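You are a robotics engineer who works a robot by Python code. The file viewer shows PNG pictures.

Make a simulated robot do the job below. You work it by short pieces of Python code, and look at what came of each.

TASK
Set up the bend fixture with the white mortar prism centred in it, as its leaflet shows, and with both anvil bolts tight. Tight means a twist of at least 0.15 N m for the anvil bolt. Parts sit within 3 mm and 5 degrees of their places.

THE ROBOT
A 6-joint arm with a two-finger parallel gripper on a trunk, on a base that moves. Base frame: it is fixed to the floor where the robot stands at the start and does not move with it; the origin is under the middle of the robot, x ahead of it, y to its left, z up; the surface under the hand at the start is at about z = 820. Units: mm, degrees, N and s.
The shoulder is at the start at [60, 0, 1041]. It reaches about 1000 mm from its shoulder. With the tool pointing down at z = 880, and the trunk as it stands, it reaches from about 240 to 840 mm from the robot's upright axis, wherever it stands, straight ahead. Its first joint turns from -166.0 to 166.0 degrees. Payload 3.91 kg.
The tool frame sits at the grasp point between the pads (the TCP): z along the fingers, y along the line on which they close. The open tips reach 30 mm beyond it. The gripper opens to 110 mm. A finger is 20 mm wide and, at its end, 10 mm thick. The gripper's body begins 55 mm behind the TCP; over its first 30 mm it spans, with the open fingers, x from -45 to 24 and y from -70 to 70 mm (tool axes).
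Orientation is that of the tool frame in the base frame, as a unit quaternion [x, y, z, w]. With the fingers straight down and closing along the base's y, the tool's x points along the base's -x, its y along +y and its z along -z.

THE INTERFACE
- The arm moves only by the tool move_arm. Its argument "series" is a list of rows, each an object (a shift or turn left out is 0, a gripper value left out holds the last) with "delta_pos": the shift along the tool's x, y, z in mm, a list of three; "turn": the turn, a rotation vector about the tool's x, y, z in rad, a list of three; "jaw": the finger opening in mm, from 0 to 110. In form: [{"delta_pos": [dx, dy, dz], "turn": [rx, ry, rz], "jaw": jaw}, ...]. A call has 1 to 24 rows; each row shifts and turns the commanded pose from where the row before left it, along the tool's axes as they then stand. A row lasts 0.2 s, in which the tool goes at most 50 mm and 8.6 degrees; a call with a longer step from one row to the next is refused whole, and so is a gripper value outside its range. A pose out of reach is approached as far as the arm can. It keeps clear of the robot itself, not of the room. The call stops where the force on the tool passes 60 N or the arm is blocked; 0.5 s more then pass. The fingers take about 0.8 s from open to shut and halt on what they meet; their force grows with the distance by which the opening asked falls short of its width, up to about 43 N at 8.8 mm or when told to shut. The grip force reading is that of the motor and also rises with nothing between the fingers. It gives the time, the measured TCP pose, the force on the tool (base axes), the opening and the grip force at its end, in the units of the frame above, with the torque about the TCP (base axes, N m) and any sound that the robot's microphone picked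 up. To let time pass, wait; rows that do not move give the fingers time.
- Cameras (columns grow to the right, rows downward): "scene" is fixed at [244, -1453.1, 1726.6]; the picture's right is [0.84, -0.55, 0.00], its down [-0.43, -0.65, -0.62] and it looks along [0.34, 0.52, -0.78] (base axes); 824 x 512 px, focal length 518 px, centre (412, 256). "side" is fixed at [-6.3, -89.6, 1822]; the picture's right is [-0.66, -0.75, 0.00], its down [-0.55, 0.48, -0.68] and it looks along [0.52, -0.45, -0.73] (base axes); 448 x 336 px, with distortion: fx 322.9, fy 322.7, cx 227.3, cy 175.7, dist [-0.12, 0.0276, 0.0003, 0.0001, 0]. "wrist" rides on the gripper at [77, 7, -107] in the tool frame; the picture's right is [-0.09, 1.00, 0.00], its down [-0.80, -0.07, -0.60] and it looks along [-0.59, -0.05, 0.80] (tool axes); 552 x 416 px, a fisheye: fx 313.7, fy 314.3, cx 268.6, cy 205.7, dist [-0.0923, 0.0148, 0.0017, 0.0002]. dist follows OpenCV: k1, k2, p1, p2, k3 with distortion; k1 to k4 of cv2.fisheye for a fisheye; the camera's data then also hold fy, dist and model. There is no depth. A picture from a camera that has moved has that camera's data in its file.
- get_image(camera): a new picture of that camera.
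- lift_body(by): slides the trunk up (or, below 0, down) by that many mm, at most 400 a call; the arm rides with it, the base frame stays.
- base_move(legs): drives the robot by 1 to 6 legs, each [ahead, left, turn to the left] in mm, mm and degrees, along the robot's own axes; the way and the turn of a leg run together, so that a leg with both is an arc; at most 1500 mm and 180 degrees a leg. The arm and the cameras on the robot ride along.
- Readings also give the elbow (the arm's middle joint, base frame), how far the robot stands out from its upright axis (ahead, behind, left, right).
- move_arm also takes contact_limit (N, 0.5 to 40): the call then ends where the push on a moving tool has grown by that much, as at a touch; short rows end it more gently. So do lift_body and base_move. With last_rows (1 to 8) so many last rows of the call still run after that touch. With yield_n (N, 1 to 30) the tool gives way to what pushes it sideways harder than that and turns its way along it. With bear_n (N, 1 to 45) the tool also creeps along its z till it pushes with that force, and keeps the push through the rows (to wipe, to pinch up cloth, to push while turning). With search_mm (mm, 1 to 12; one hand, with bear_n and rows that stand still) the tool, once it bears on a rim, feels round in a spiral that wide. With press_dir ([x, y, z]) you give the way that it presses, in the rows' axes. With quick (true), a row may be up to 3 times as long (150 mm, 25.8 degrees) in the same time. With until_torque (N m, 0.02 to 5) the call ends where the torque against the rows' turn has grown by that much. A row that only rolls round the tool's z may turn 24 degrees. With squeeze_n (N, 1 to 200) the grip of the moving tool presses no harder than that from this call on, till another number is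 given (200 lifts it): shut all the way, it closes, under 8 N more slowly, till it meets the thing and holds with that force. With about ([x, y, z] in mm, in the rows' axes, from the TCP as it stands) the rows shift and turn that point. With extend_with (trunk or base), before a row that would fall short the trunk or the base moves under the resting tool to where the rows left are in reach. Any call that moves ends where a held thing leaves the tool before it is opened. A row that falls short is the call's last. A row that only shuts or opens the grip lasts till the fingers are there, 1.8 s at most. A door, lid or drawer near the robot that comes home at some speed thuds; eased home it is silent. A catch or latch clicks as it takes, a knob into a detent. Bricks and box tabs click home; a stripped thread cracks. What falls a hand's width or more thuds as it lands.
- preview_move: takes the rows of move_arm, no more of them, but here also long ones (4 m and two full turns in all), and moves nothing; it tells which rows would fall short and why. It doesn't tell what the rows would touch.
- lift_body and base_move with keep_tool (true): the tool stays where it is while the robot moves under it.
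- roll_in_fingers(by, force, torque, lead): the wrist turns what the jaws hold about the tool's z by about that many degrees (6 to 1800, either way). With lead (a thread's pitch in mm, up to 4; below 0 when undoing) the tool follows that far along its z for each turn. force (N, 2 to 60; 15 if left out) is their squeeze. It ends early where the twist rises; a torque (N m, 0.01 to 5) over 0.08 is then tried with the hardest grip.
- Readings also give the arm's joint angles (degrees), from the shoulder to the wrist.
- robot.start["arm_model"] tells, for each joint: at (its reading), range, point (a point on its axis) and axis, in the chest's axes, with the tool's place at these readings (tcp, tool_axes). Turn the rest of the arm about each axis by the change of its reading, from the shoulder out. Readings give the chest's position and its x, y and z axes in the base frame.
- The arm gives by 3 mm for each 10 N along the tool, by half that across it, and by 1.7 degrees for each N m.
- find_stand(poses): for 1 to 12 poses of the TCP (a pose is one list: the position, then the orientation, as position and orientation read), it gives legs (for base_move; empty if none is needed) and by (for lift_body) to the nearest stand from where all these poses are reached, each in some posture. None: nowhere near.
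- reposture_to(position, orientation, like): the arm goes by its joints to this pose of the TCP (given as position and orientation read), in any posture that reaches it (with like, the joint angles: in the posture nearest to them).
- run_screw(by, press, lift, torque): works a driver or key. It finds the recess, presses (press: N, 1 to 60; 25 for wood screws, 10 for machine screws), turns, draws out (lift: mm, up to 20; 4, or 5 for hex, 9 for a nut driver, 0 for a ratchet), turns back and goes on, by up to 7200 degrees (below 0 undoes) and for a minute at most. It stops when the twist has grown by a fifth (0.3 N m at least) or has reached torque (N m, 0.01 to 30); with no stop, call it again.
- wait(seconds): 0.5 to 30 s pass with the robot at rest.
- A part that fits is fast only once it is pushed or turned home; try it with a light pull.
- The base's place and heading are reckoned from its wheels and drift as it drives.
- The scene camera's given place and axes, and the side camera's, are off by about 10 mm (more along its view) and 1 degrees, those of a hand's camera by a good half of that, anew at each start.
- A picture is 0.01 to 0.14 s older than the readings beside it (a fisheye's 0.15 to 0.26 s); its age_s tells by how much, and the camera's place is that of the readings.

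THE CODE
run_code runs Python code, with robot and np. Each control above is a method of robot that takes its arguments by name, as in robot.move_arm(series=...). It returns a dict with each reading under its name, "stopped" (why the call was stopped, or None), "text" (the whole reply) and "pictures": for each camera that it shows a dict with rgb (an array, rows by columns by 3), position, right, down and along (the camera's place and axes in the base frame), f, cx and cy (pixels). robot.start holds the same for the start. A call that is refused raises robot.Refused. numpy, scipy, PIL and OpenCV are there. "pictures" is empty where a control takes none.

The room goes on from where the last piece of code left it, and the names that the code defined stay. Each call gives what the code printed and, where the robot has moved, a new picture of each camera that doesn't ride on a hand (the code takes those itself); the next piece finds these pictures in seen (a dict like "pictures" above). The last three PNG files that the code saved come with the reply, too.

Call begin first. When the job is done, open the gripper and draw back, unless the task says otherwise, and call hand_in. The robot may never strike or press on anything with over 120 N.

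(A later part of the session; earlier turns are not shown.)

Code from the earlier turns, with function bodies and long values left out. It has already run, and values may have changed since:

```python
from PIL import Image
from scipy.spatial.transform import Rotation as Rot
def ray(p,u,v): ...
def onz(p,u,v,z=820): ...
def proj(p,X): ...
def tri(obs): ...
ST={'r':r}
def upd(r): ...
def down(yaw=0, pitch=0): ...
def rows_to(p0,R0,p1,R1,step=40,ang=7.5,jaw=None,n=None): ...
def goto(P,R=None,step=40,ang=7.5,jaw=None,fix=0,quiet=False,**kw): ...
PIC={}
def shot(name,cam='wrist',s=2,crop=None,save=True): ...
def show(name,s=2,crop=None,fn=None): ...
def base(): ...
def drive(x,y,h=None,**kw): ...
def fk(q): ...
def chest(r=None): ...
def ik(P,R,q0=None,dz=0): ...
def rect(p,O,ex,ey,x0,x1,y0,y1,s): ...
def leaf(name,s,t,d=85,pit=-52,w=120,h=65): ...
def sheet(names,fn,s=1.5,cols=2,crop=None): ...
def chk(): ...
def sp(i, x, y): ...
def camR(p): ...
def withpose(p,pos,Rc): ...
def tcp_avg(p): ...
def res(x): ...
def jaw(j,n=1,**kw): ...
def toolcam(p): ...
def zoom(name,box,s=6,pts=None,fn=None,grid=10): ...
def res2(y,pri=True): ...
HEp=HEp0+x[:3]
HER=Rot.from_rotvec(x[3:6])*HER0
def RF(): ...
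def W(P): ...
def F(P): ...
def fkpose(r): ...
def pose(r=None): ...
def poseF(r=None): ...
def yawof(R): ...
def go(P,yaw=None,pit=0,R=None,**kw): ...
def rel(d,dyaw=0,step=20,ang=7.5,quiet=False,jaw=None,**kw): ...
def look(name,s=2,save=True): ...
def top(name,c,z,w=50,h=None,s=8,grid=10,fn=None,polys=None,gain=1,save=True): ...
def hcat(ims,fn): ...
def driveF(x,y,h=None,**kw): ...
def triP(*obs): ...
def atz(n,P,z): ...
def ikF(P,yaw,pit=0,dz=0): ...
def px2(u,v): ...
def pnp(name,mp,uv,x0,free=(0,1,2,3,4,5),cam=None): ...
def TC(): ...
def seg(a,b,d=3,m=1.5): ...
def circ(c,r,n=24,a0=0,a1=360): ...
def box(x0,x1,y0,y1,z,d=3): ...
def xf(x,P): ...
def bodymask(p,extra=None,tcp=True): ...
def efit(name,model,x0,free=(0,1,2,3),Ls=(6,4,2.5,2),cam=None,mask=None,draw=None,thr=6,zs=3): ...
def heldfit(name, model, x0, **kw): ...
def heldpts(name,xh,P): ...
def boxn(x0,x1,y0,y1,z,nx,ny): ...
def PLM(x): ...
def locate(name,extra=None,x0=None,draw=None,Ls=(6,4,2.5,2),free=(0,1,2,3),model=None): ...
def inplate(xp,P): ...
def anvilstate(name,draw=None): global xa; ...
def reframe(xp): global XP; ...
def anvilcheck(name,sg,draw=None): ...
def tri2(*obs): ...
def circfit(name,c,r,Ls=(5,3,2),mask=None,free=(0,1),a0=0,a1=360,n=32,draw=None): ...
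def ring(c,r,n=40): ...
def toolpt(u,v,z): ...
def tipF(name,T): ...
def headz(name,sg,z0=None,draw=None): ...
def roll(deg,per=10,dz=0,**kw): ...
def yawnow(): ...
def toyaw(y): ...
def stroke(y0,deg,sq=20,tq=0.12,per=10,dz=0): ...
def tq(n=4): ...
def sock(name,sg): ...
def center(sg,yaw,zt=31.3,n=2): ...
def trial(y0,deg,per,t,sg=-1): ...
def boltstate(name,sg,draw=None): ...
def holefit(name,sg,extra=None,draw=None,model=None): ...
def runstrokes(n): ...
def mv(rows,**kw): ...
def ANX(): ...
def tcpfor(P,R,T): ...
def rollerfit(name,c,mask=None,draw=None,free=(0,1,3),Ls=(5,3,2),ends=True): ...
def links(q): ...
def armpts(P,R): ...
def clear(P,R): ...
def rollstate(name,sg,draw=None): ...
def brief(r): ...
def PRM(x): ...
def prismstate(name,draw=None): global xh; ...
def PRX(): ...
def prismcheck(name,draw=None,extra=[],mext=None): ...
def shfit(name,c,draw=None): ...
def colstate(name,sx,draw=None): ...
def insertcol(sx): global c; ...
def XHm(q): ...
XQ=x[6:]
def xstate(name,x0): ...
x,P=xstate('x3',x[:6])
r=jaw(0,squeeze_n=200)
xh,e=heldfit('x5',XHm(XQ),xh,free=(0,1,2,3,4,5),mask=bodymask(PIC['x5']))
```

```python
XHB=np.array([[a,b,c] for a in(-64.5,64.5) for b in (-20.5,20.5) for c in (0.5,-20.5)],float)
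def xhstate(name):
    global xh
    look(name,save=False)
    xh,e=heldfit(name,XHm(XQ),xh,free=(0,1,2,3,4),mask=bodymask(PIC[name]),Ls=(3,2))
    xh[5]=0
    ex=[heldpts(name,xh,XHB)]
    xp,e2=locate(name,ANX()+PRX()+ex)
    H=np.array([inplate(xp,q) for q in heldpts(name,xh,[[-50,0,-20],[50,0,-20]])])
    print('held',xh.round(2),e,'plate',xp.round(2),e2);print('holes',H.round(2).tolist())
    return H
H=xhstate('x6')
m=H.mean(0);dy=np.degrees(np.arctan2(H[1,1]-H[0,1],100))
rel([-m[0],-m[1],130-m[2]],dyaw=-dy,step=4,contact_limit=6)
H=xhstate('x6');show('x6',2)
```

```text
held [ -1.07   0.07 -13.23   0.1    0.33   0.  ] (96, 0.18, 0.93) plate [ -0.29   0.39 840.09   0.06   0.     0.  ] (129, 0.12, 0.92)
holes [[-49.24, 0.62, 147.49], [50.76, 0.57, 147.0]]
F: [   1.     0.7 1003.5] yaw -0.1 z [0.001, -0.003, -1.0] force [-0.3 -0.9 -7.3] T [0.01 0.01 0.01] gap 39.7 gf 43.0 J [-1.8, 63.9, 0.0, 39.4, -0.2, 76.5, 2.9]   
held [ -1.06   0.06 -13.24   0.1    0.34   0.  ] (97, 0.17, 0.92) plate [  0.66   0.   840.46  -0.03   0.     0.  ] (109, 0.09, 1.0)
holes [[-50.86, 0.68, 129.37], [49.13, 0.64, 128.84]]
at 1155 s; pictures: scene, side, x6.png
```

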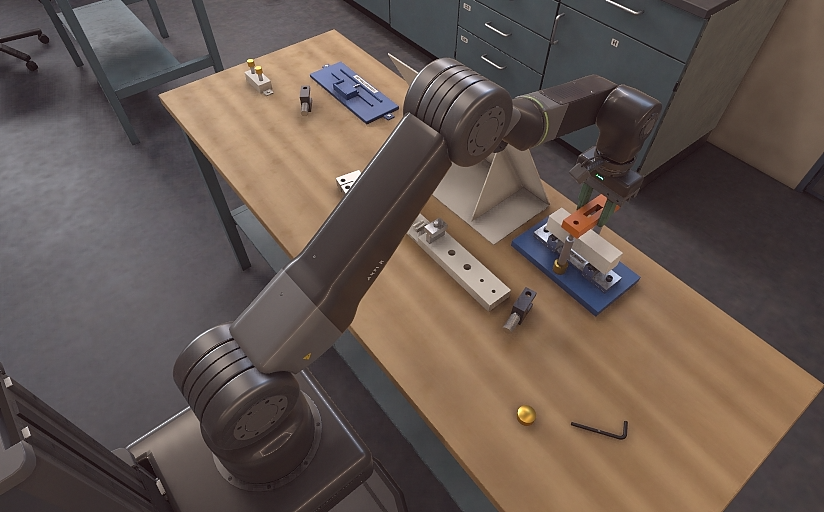

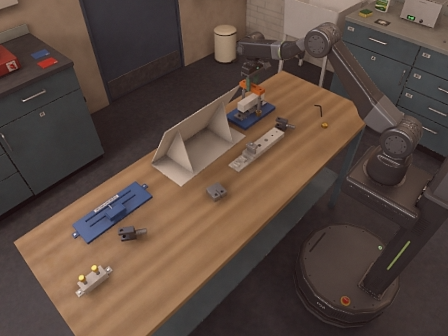

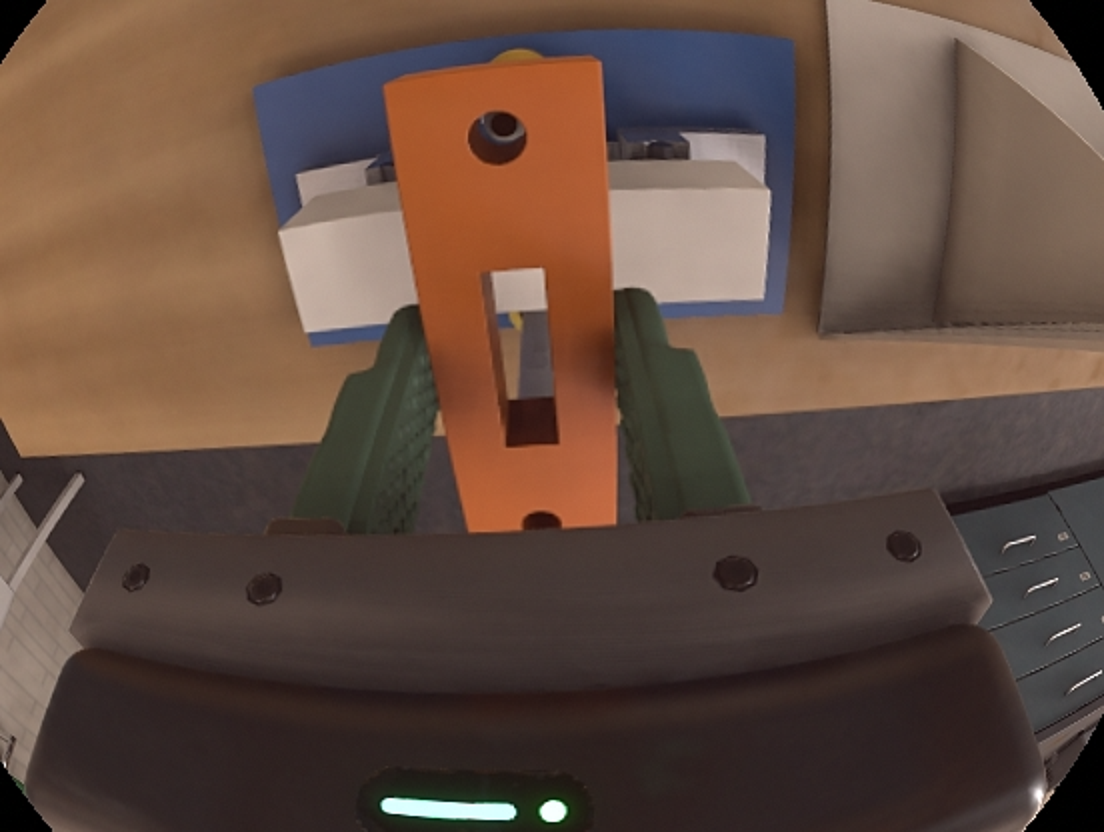

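```python
m=H.mean(0)
r=rel([-m[0],-m[1],116-m[2]],step=2,contact_limit=7);print(r['stopped'])
H=xhstate('x6');m=H.mean(0)
if m[2]<119:
    r=rel([-m[0]*.5,-m[1]*.5,103-m[2]],step=2,contact_limit=8);print(r['stopped'])
    H=xhstate('x6')
show('x6',2)
```

```text
F: [  1.3   0.4 989. ] yaw -0.1 z [0.001, -0.003, -1.0] force [-0.6 -1.  -6.6] T [0.04 0.02 0.03] gap 39.7 gf 43.0 J [-1.7, 64.9, 0.0, 39.9, -0.2, 75.1, 2.7]   
None
held [ -1.07   0.06 -13.2    0.09   0.35   0.  ] (97, 0.17, 0.93) plate [  0.22   0.64 840.57  -0.03   0.     0.  ] (105, 0.09, 1.0)
holes [[-50.51, -0.56, 115.16], [49.48, -0.63, 114.58]]
F: [  1.1   2.  976.7] yaw -0.1 z [0.002, -0.003, -1.0] force [ 0.9 -0.6 -7.2] T [-0.02 -0.01  0.  ] gap 39.7 gf 42.7 J [-1.8, 65.7, 0.0, 40.3, -0.2, 73.8, 2.9]   
None
held [ -1.18   0.09 -13.08   0.08   0.45   0.  ] (95, 0.18, 0.86) plate [  0.12   1.02 840.5    0.01   0.     0.  ] (96, 0.07, 0.94)
holes [[-50.55, 0.6, 102.66], [49.45, 0.54, 102.06]]
at 1159 s; pictures: scene, side, x6.png
```

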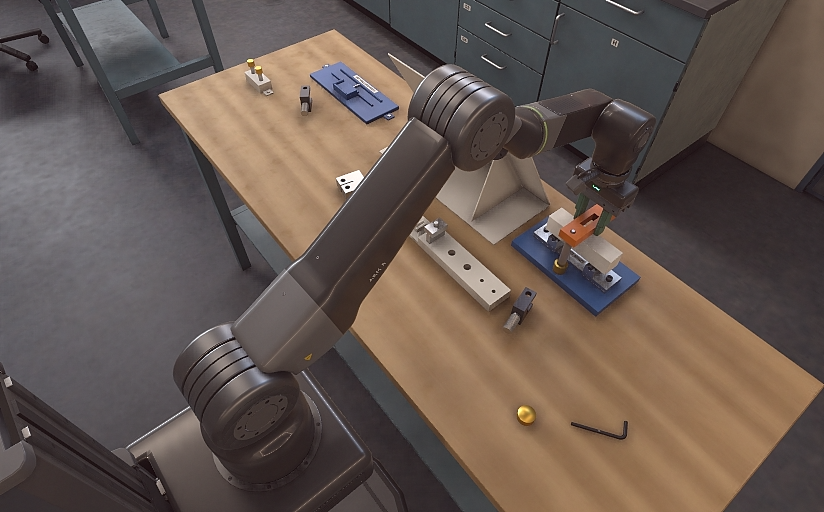

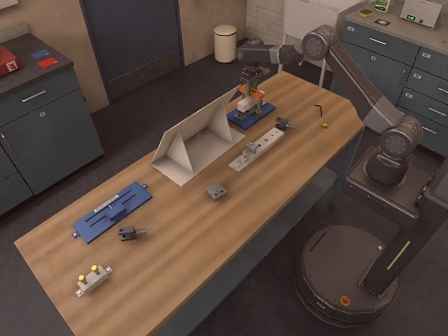

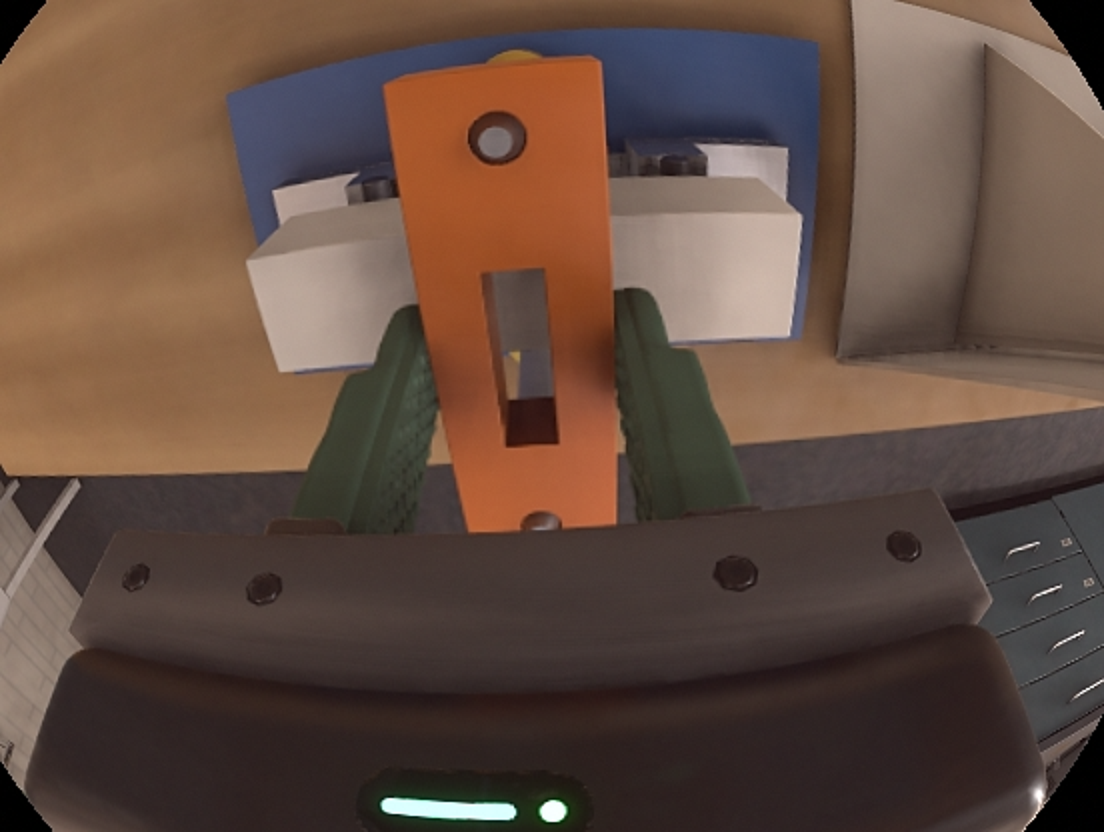

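```python
r=rel([0,0,-5],step=1,contact_limit=8);print(r['stopped'])
H=xhstate('x6');brief(ST['r'])
```

```text
F: [  1.9   2.1 974. ] yaw -0.1 z [0.002, -0.003, -1.0] force [ 0.3 -0.2 -1.9] T [0.06 0.03 0.  ] gap 39.7 gf 43.3 J [-1.8, 66.0, 0.0, 40.1, -0.2, 73.7, 2.9]   
None
held [ -1.24   0.1  -13.04   0.09   0.36   0.  ] (95, 0.18, 0.85) plate [  0.63   1.05 840.13   0.04   0.     0.  ] (104, 0.08, 0.88)
holes [[-50.21, 0.94, 100.65], [49.79, 0.89, 100.22]]
F: [  1.8   2.1 974. ] yaw -0.1 z [0.002, -0.002, -1.0] force [ 0.4  0.5 -0.6] T [ 0.05 -0.05 -0.01] gap 39.7 gf 43.4 J [-1.8, 66.0, 0.0, 40.1, -0.2, 73.7, 2.8]   ['mean force: [0.54, -0.01, -1.02]']
at 1161 s; pictures: scene, side
```

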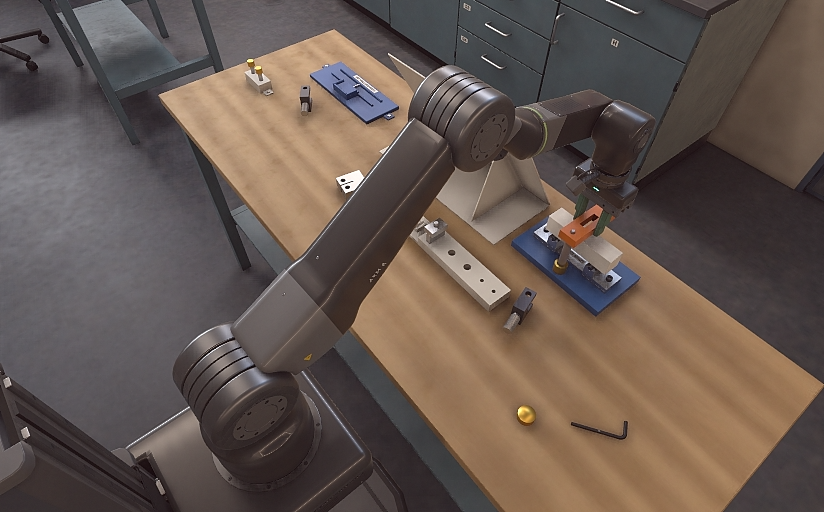

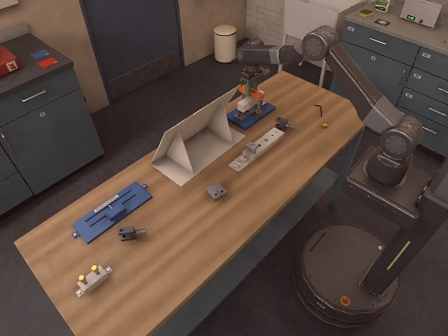

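```python
r=jaw(60);brief(r)
rel([0,0,45],step=10,contact_limit=10)
go([-10,0,1035],0,step=15)
look('x7')
xq,e=efit('x7',XHm(XQ),[0.3,0.6,960,0,0,0],free=(0,1,2,3,4,5),mask=bodymask(PIC['x7']));print(xq.round(2),e)
xp,e2=locate('x7',ANX()+PRX()+[xf(xq,XHB)]);print(xp.round(2),e2,inplate(xp,xq[:3]))
```

```text
F: [  0.7   1.5 974. ] yaw -0.1 z [0.002, -0.003, -1.0] force [-0.2  0.1  0.1] T [-0.02  0.01  0.01] gap 59.6 gf 0.1 J [-1.8, 65.9, 0.0, 40.2, -0.2, 73.7, 2.8]   ['mean force: [0.22, 0.22, -2.16]']
F: [   0.4    1.8 1015.3] yaw -0.1 z [0.001, -0.003, -1.0] force [-1.   0.8 -0.4] T [ 0.03 -0.   -0.01] gap 59.6 gf 0.1 J [-1.9, 63.2, 0.0, 38.7, -0.2, 77.9, 2.9]   
F: [ -10.1    1.5 1036.2] yaw -0.0 z [-0.003, 0.001, -1.0] force [-0.7 -0.  -0.2] T [0.   0.02 0.  ] gap 59.6 gf 0.1 J [-1.8, 60.7, 0.0, 40.3, 0.1, 79.1, 2.7]   
[  0.24   1.17 959.9    0.03   0.35  -0.36] (148, 0.15, 0.95)
[  0.07   0.11 839.49   0.05   0.     0.  ] (129, 0.09, 1.0) [  0.16   1.06 120.41]
at 1166 s; pictures: scene, side, x7.png
```

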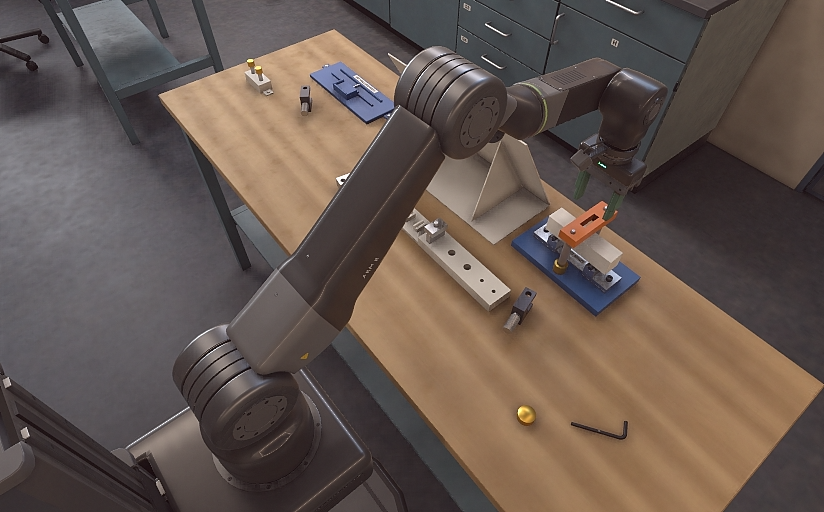

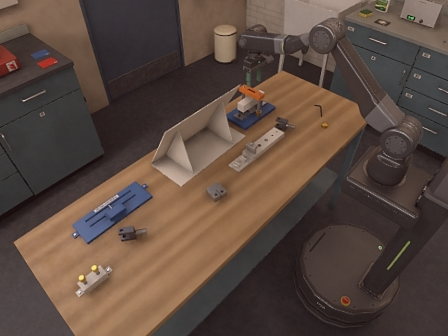

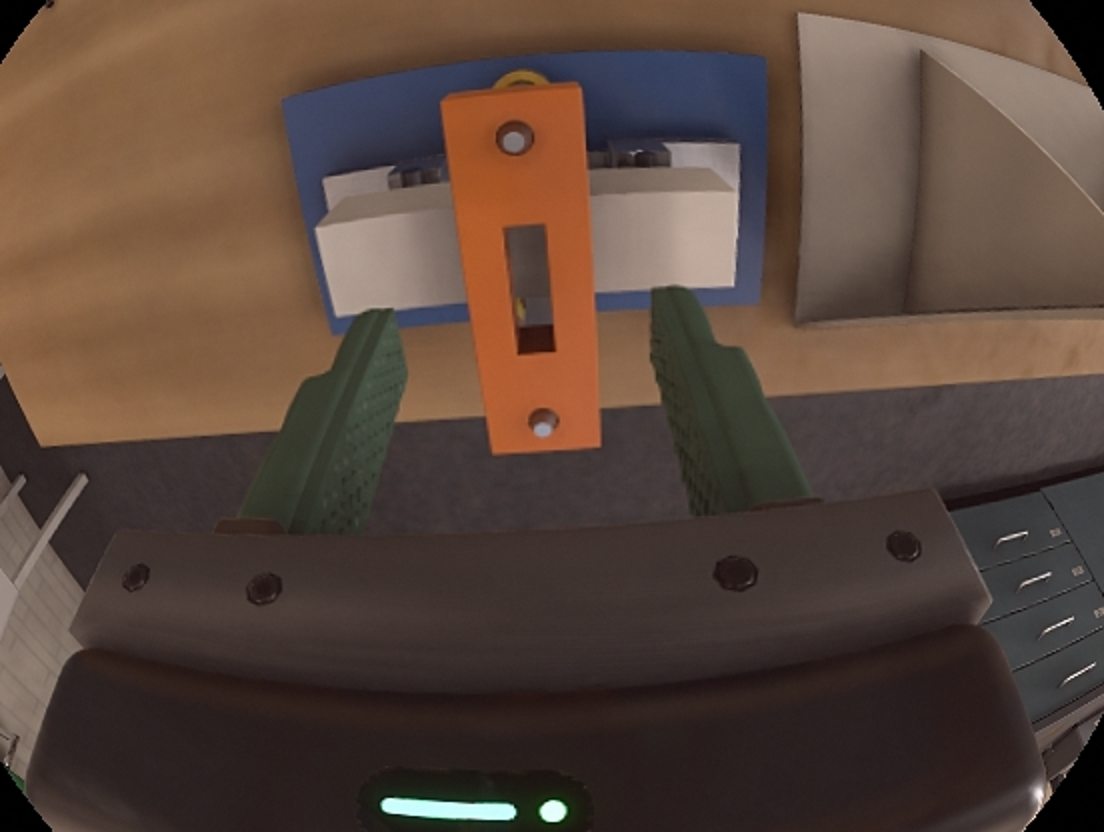

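```python
for P in ([-199,228,1000],[-199,228,915],[-230,228,960]):print(P,clear(np.array(P,float),down(0,0)))
go([-200,0,1060],0,step=30)
go([-230,160,1030],0,step=25)
go([-215,170,965],0,step=20)
look('n1')
go([-199,228,965],0,step=15)
look('n2')
```

```text
[-199, 228, 1000] (99, array([-27.,  45.,   0.,  79.,  -0.,  56.,  28.]), np.float64(0.0))
[-199, 228, 915] (86, array([-27.,  53.,   0.,  81.,  -0.,  46.,  28.]), np.float64(0.0))
[-230, 228, 960] (130, array([-29.,  46.,   0.,  86.,  -0.,  48.,  29.]), np.float64(0.0))
F: [-199.3   -2.1 1060.3] yaw -0.0 z [0.003, 0.003, -1.0] force [-0.4 -0.3 -0.1] T [-0.02  0.01 -0.03] gap 59.6 gf 0.2 J [-2.4, 36.2, 0.0, 82.6, 0.2, 61.0, 3.2]   
F: [-226.9  159.8 1030.8] yaw -0.1 z [0.0, 0.002, -1.0] force [ 0.1  0.7 -0.8] T [-0.03  0.    0.01] gap 59.6 gf 0.0 J [-21.3, 37.3, 0.0, 86.7, 0.1, 55.9, 22.2]   
F: [-217.7  169.8  965.3] yaw -0.1 z [0.0, 0.002, -1.0] force [ 0.2  0.1 -0.1] T [-0.01  0.03 -0.04] gap 59.6 gf 0.1 J [-21.9, 44.8, 0.0, 86.9, 0.1, 48.2, 22.8]   
F: [-198.6  226.7  962.3] yaw 0.3 z [-0.006, -0.008, -1.0] force [0.5 0.2 0.1] T [0.02 0.02 0.02] gap 59.6 gf 0.1 J [-26.8, 48.4, 0.0, 79.8, -0.3, 52.2, 27.5]
at 1174 s; pictures: scene, side, n1.png, n2.png
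```

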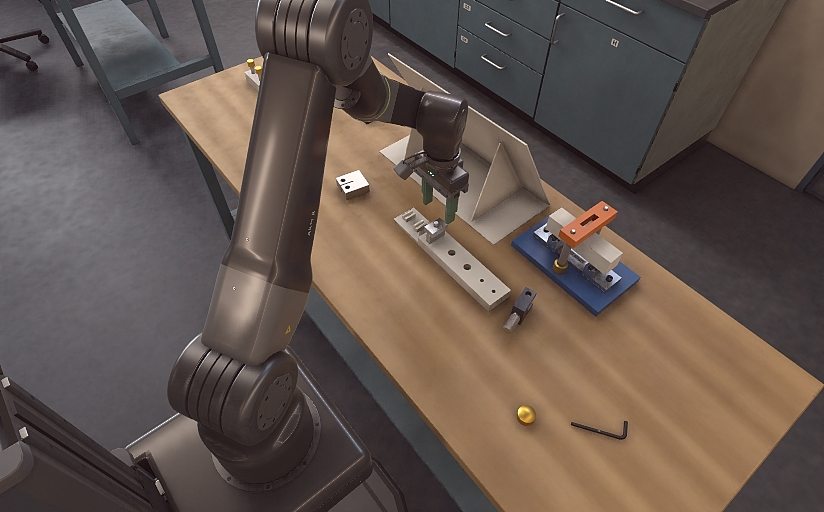

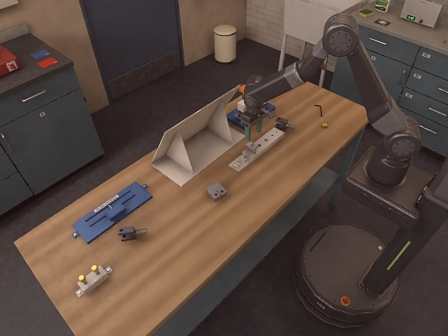

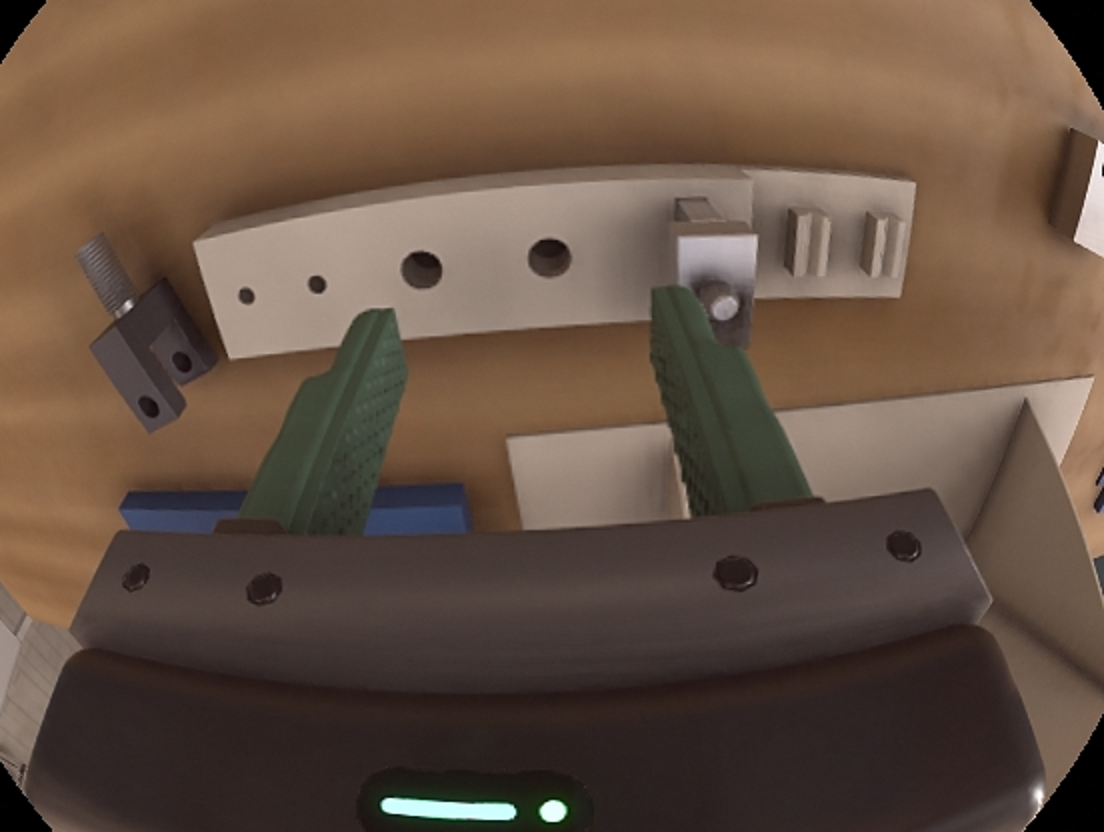

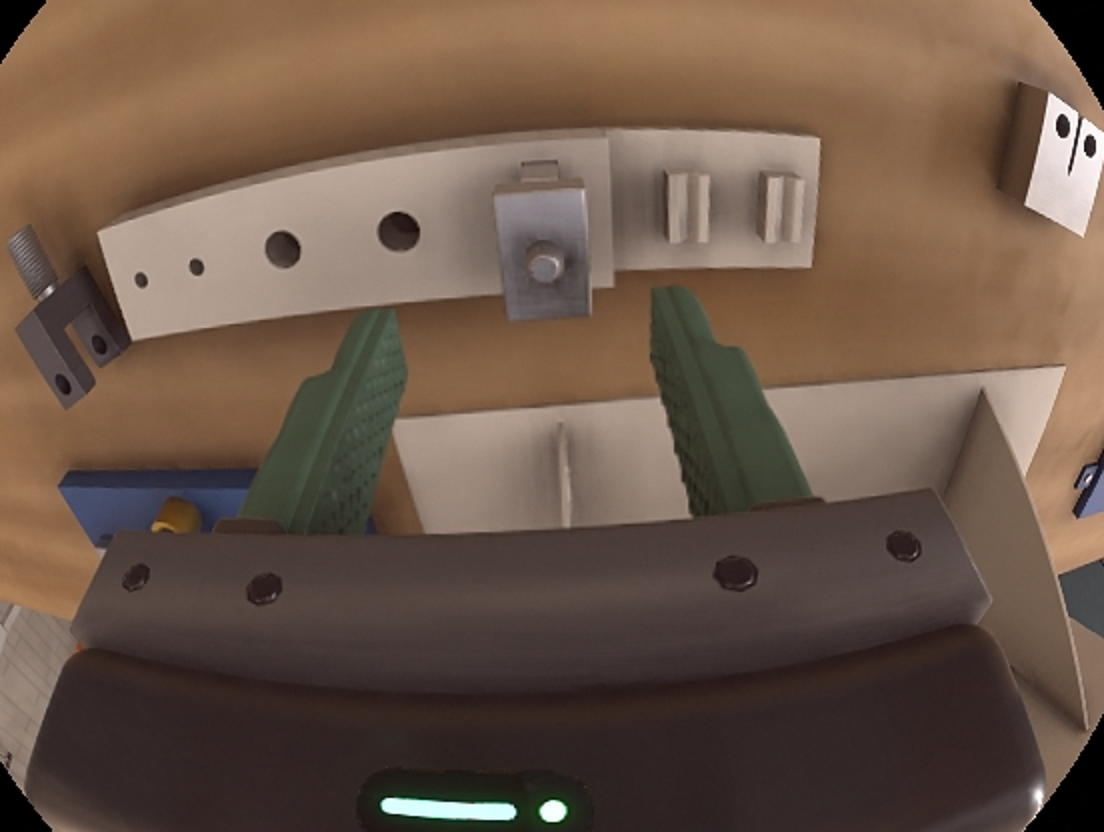

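```python
go([-275,231,965],0,step=20)
go([-275,231,920],0,step=15,jaw=70)
look('n3')
zoom('n2',(235,70,315,170),8,fn='n2z');zoom('n3',(215,150,325,280),7,fn='n3z')
```

```text
F: [-276.4  232.2  965.5] yaw -0.2 z [0.007, 0.001, -1.0] force [-0.6 -0.3  0.4] T [-0.01  0.04 -0.01] gap 59.6 gf 0.0 J [-31.7, 41.8, 0.0, 93.3, -0.2, 44.5, 32.9]   
F: [-275.   230.6  917.7] yaw 0.2 z [0.001, -0.003, -1.0] force [-0.3  0.  -0.6] T [-0.03 -0.01 -0.03] gap 69.6 gf 0.1 J [-31.5, 47.4, 0.0, 93.7, -0.2, 38.8, 32.3]
at 1177 s; pictures: scene, side, n3.png, n2z.png, n3z.png
```

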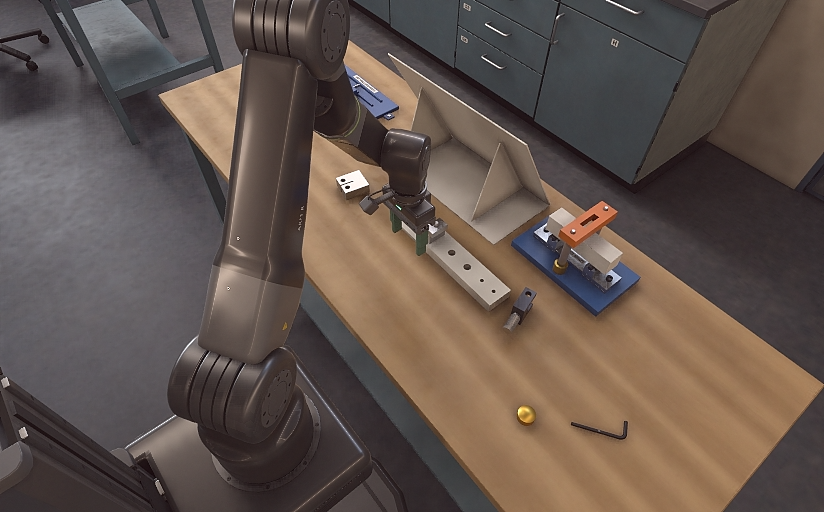

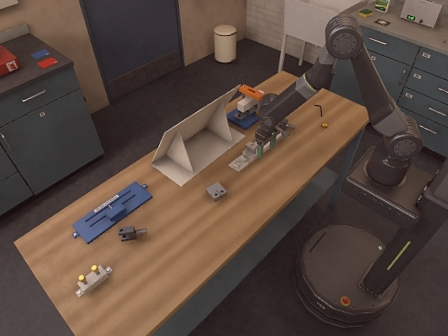

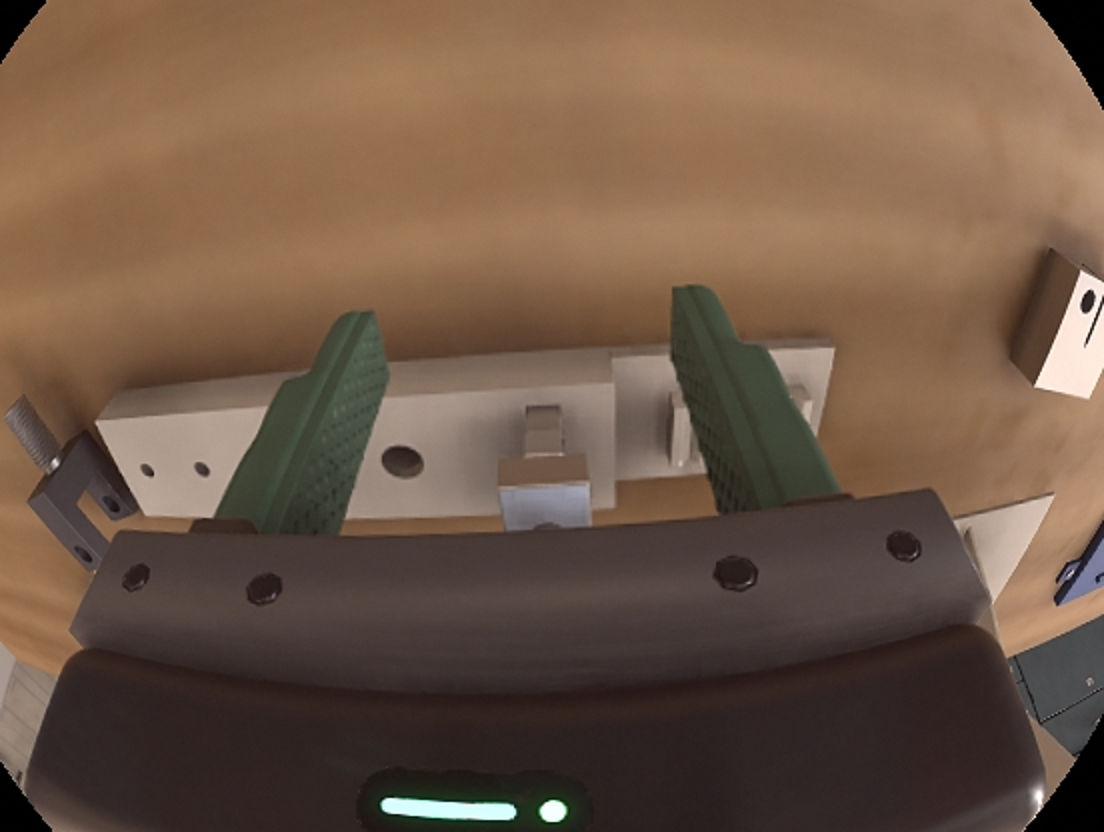

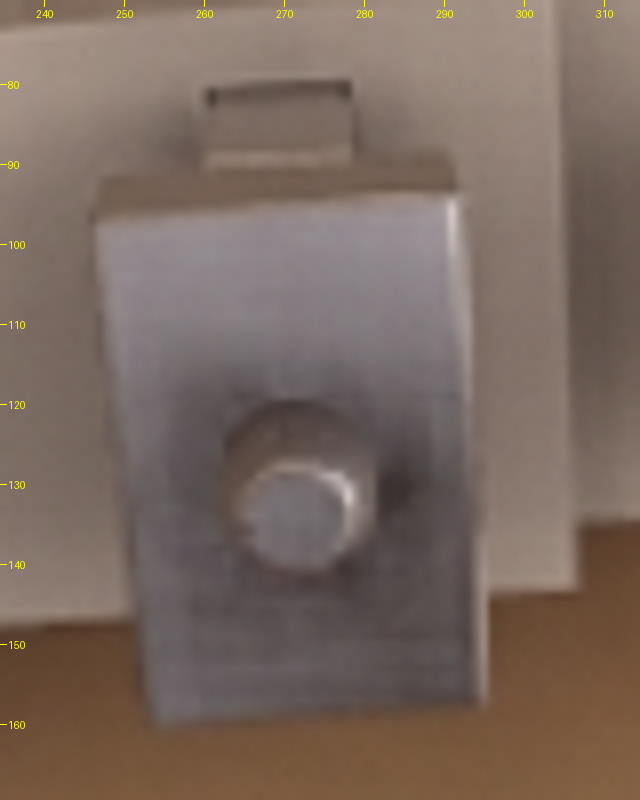

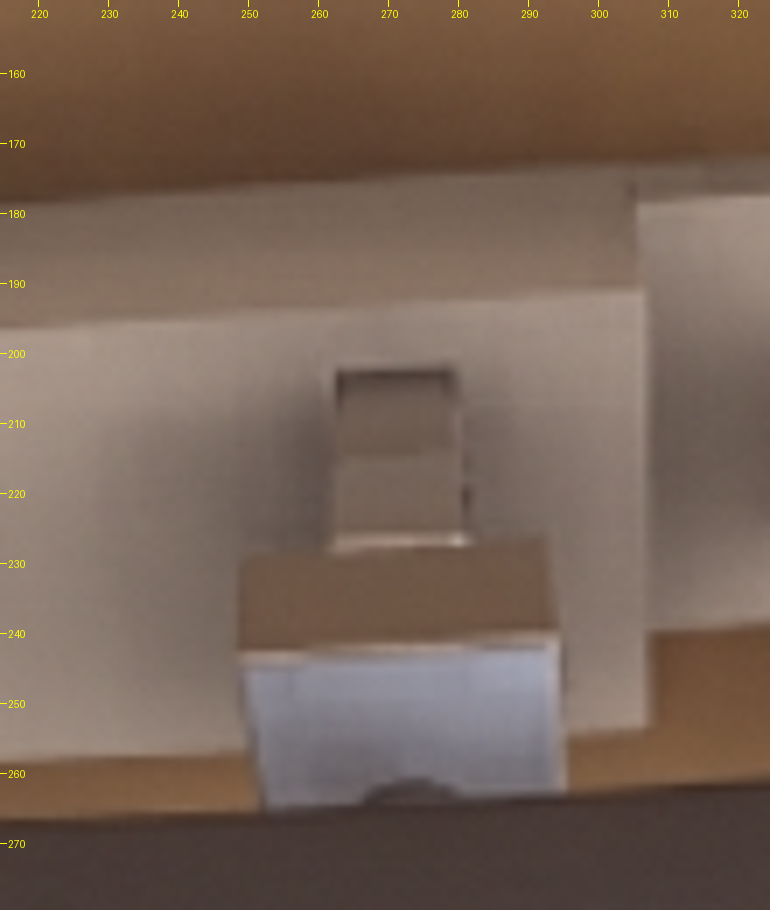

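```python
print('TL',tri2(('n1',678,237),('n2',493.5,194),('n3',498,487)))
print('TR',tri2(('n1',757,234),('n2',585,187),('n3',589,481)))
print('BL',tri2(('n1',671,223),('n2',495,183),('n3',498.5,458.5)))
print('BR',tri2(('n1',749,221),('n2',583,176.5),('n3',586,453)))
print('far R',tri2(('n1',748,347),('n2',591,316)))
print('pin',tri2(('n1',723,307),('n2',543.5,269),('g2b',702,253),('g2pre',731,293)))
print('blade',tri2(('n2',521,161.5),('n3',525,405)),tri2(('n2',557.5,159.5),('n3',560,404.5)))
for n in ('n2','n1','g2pre'):
    x,e=efit(n,lambda x:boxn(-x[6],x[6],-x[7],x[7],0,14,10),[-199,230,888,0,0,0,22,14],free=(0,1,3,6,7),mask=bodymask(PIC[n]));print(n,x.round(2),e)
```

```text
TL (array([-220.55,  217.36,  881.46]), np.float64(0.53))
TR (array([-220.91,  244.7 ,  881.22]), np.float64(0.29))
BL (array([-221.18,  217.11,  869.3 ]), np.float64(0.81))
BR (array([-221.66,  244.89,  869.71]), np.float64(0.89))
far R (array([-177.41,  244.56,  881.92]), np.float64(0.42))
pin (array([-199.64,  230.64,  892.91]), np.float64(0.49))
blade (array([-221.22,  224.22,  840.38]), np.float64(0.22)) (array([-221.29,  236.92,  841.49]), np.float64(0.25))
n2 [-201.21  231.16  888.      0.07    0.      0.     21.1    13.31] (48, 0.25, 0.79)
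n1 [-219.16  229.55  888.      0.97    0.      0.      3.75   13.21] (46, 0.1, 0.96)
g2pre [-201.65  229.18  888.     -0.03    0.      0.     20.88   13.01] (41, 0.17, 0.93)
at 1177 s; pictures: none, as the robot has not moved
```

```python
NH=boxn(-22,22,-14,14,0,14,10)
for n in ('n2','g2pre','g2b'):
    x,e=efit(n,NH,[-199.2,230.8,881.3,0,0,0],free=(0,1,2,3),mask=bodymask(PIC[n]),Ls=(3,2));print(n,x.round(2),e)
go([-275,231,950],0,step=15,jaw=44)
go([-199.2,230.8,945],0,step=15)
go([-199.2,230.8,922],0,step=6,contact_limit=6)
def nstate(name,x0=[-199.2,230.8,881.3,0,0,0]):
    look(name,save=False);P,R=PIC[name]['tcp']
    x,e=efit(name,NH,x0,free=(0,1,2,3),mask=bodymask(PIC[name]),Ls=(4,3,2));print('nose',x.round(2),e,'tcp',P.round(1));return x,P
x,P=nstate('n4')
rel([x[0]-P[0],x[1]-P[1],x[2]+18.5-P[2]],step=3,contact_limit=6)
x,P=nstate('n4');show('n4',2)
```

```text
n2 [-197.95  230.92  879.54    0.11    0.      0.  ] (48, 0.21, 0.79)
g2pre [-197.54  231.94  878.82    0.08    0.      0.  ] (41, 0.26, 0.85)
g2b [-197.51  231.34  878.02    0.25    0.      0.  ] (47, 0.28, 0.85)
F: [-272.6  230.6  952.1] yaw 0.2 z [0.0, -0.003, -1.0] force [ 0.2 -0.6  0.4] T [-0.01  0.01 -0.03] gap 43.9 gf 0.1 J [-31.3, 43.6, 0.0, 92.8, -0.2, 43.6, 32.1]   
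F: [-197.9  230.5  944.5] yaw -0.2 z [-0.001, 0.005, -1.0] force [-0.5  0.1  0.2] T [-0.02  0.    0.02] gap 43.9 gf 0.1 J [-26.9, 50.2, 0.0, 79.8, 0.5, 49.9, 27.6]   
F: [-199.7  229.8  922.4] yaw -0.3 z [-0.0, 0.005, -1.0] force [0.9 0.4 0.6] T [-0.03 -0.03  0.  ] gap 43.9 gf 0.1 J [-26.9, 52.2, 0.0, 80.6, 0.5, 47.0, 27.7]   
nose [-197.1   230.15  879.78    0.52    0.      0.  ] (48, 0.31, 0.75) tcp [-200.   229.7  922.7]
F: [-197.8  230.2  900.5] yaw -0.2 z [-0.0, 0.005, -1.0] force [-0.1 -1.2 -0.1] T [ 0.    0.01 -0.01] gap 43.9 gf 0.0 J [-26.9, 54.7, 0.0, 80.3, 0.5, 44.8, 27.6]   
nose [-199.32  230.77  882.45    0.3     0.      0.  ] (48, 0.2, 0.75) tcp [-198.7  230.1  899.8]
at 1184 s; pictures: scene, side, n4.png
```

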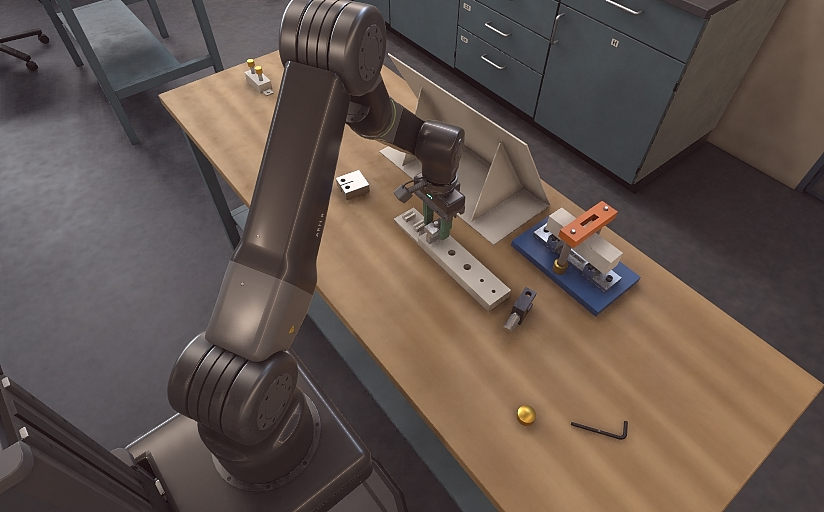

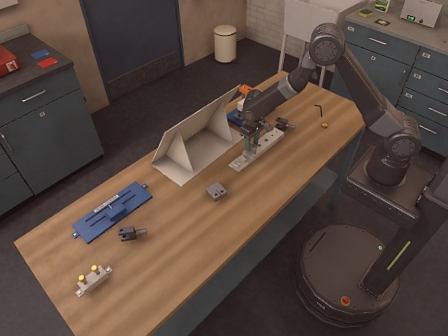

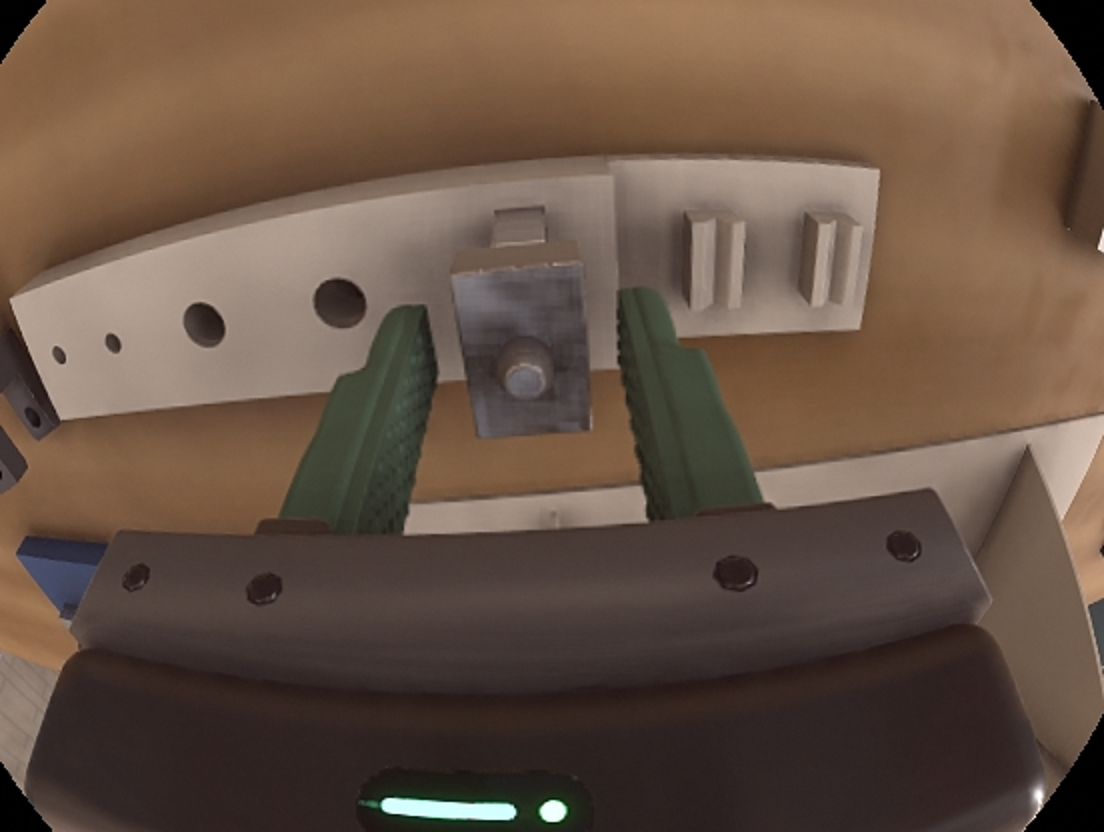

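```python
r=jaw(0,squeeze_n=200);brief(r)
look('n5',save=False)
rel([0,0,12],step=2,contact_limit=12)
look('n5b',save=False)
rel([0,0,16],step=2,contact_limit=12)
look('n6')
hcat([zoom(n,(210,70,320,230),4,fn=False) for n in('n5','n5b','n6')]).save('z.png') if False else None
ims=[zoom(n,(210,70,320,230),4,fn=False) for n in('n5','n5b','n6')]
Image.fromarray(np.hstack([np.array(i) for i in ims])).save('z.png')
```

```text
F: [-198.1  230.3  899.9] yaw -0.2 z [-0.003, 0.002, -1.0] force [ 0.4 -0.2 -0.2] T [-0.07 -0.05 -0.01] gap 27.6 gf 42.9 J [-27.0, 54.8, 0.0, 80.3, 0.2, 44.9, 27.9]   ['mean force: [0.3, -0.33, 0.34]']
F: [-197.5  230.9  911.8] yaw -0.2 z [-0.004, 0.004, -1.0] force [ 0.1 -0.7 -3.4] T [-0.04  0.03 -0.01] gap 27.6 gf 42.9 J [-26.9, 53.6, 0.0, 80.0, 0.4, 46.4, 27.6]   
F: [-198.9  231.5  926. ] yaw -0.2 z [-0.004, 0.004, -1.0] force [-0.2 -0.7 -3.6] T [-0.02  0.    0.  ] gap 27.6 gf 43.1 J [-27.1, 52.0, 0.0, 80.2, 0.4, 47.9, 27.8]
at 1190 s; pictures: scene, side, n6.png, z.png
```

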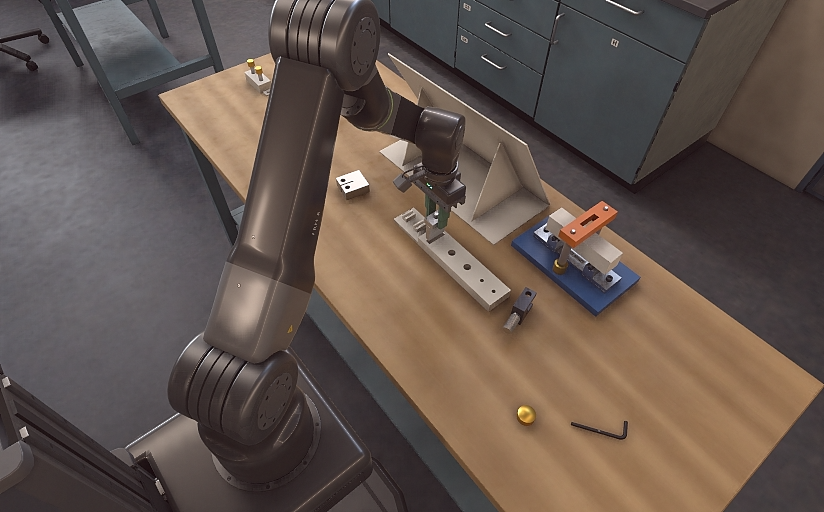

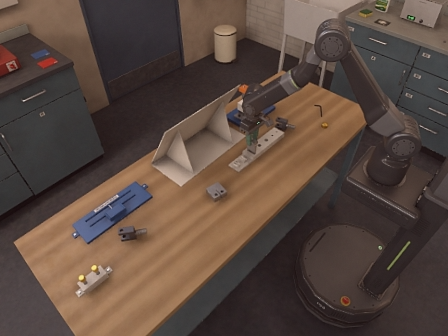

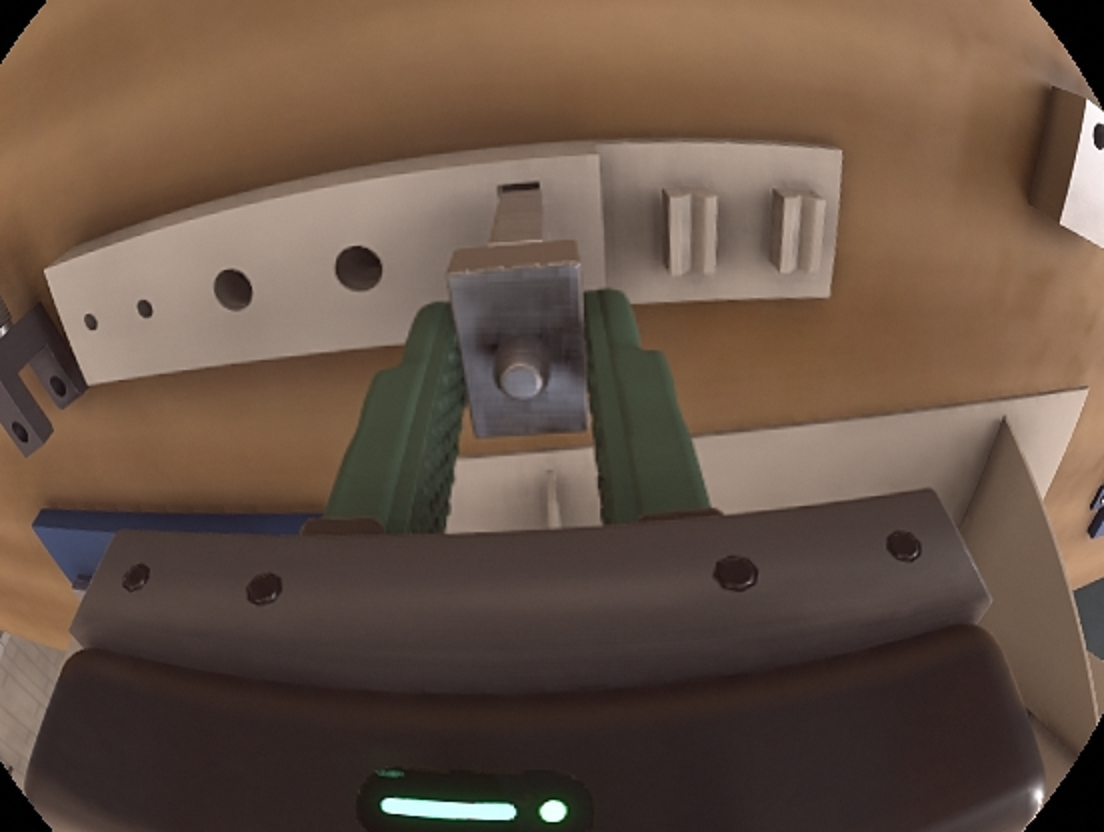

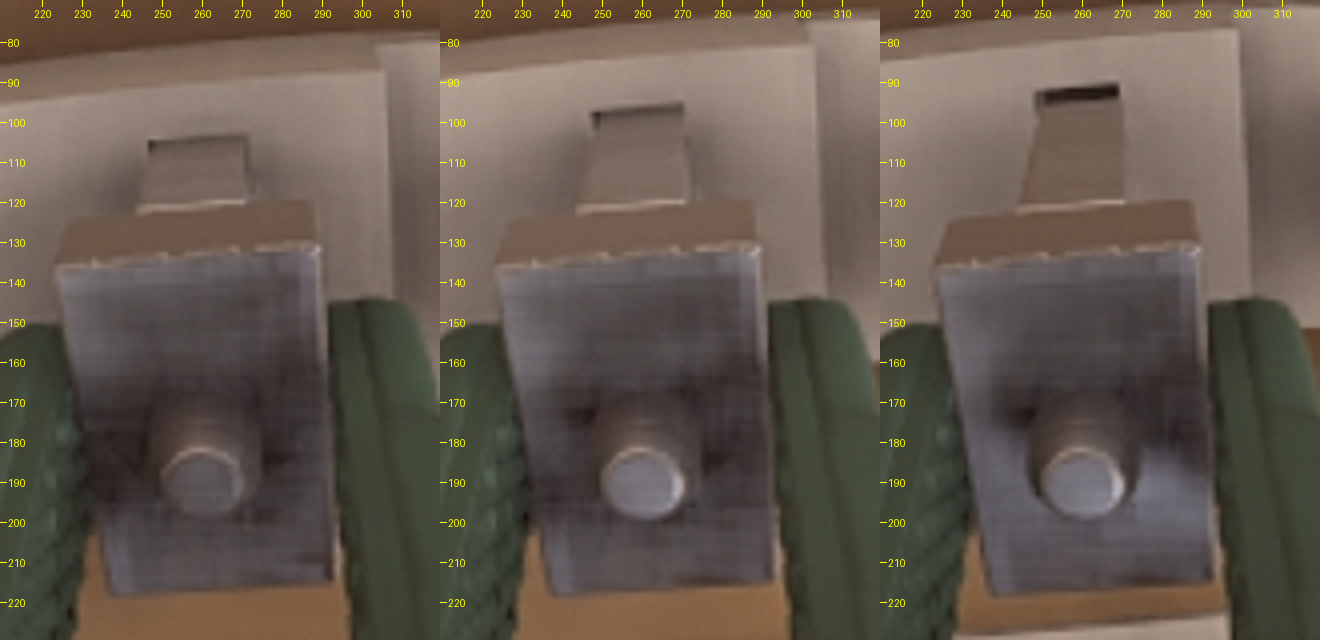

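```python
rel([0,0,50],step=10)
look('n7',save=False)
zoom('n7',(215,75,305,230),6,fn='z')
Rh=Rot.from_quat([0,1,0,0]);camH=withpose(PIC['n7'],Rh.apply(HEp),Rh*HER)
xn,e=heldfit('n7',NH,[-1,0,-18,0,0,0],free=(0,1,2,3),Ls=(4,3,2),draw='nf',zs=6);print(xn.round(2),e)
# rack slot shape
print(onz(PIC['n6'],248,92.3,z=842).round(1),onz(PIC['n6'],269.3,90.2,z=842).round(1))
```

```text
F: [-198.8  230.9  975.4] yaw -0.2 z [-0.003, 0.004, -1.0] force [-0.1  0.  -3. ] T [-0.03 -0.01 -0.02] gap 27.6 gf 43.2 J [-27.0, 47.1, 0.0, 79.4, 0.4, 53.5, 27.8]   
[ -0.09   0.03 -18.82   0.35   0.     0.  ] (48, 0.27, 0.85)
[-221.4  224.2  842. ] [-221.6  237.2  842. ]
at 1192 s; pictures: scene, side, z.png, nf.png
```

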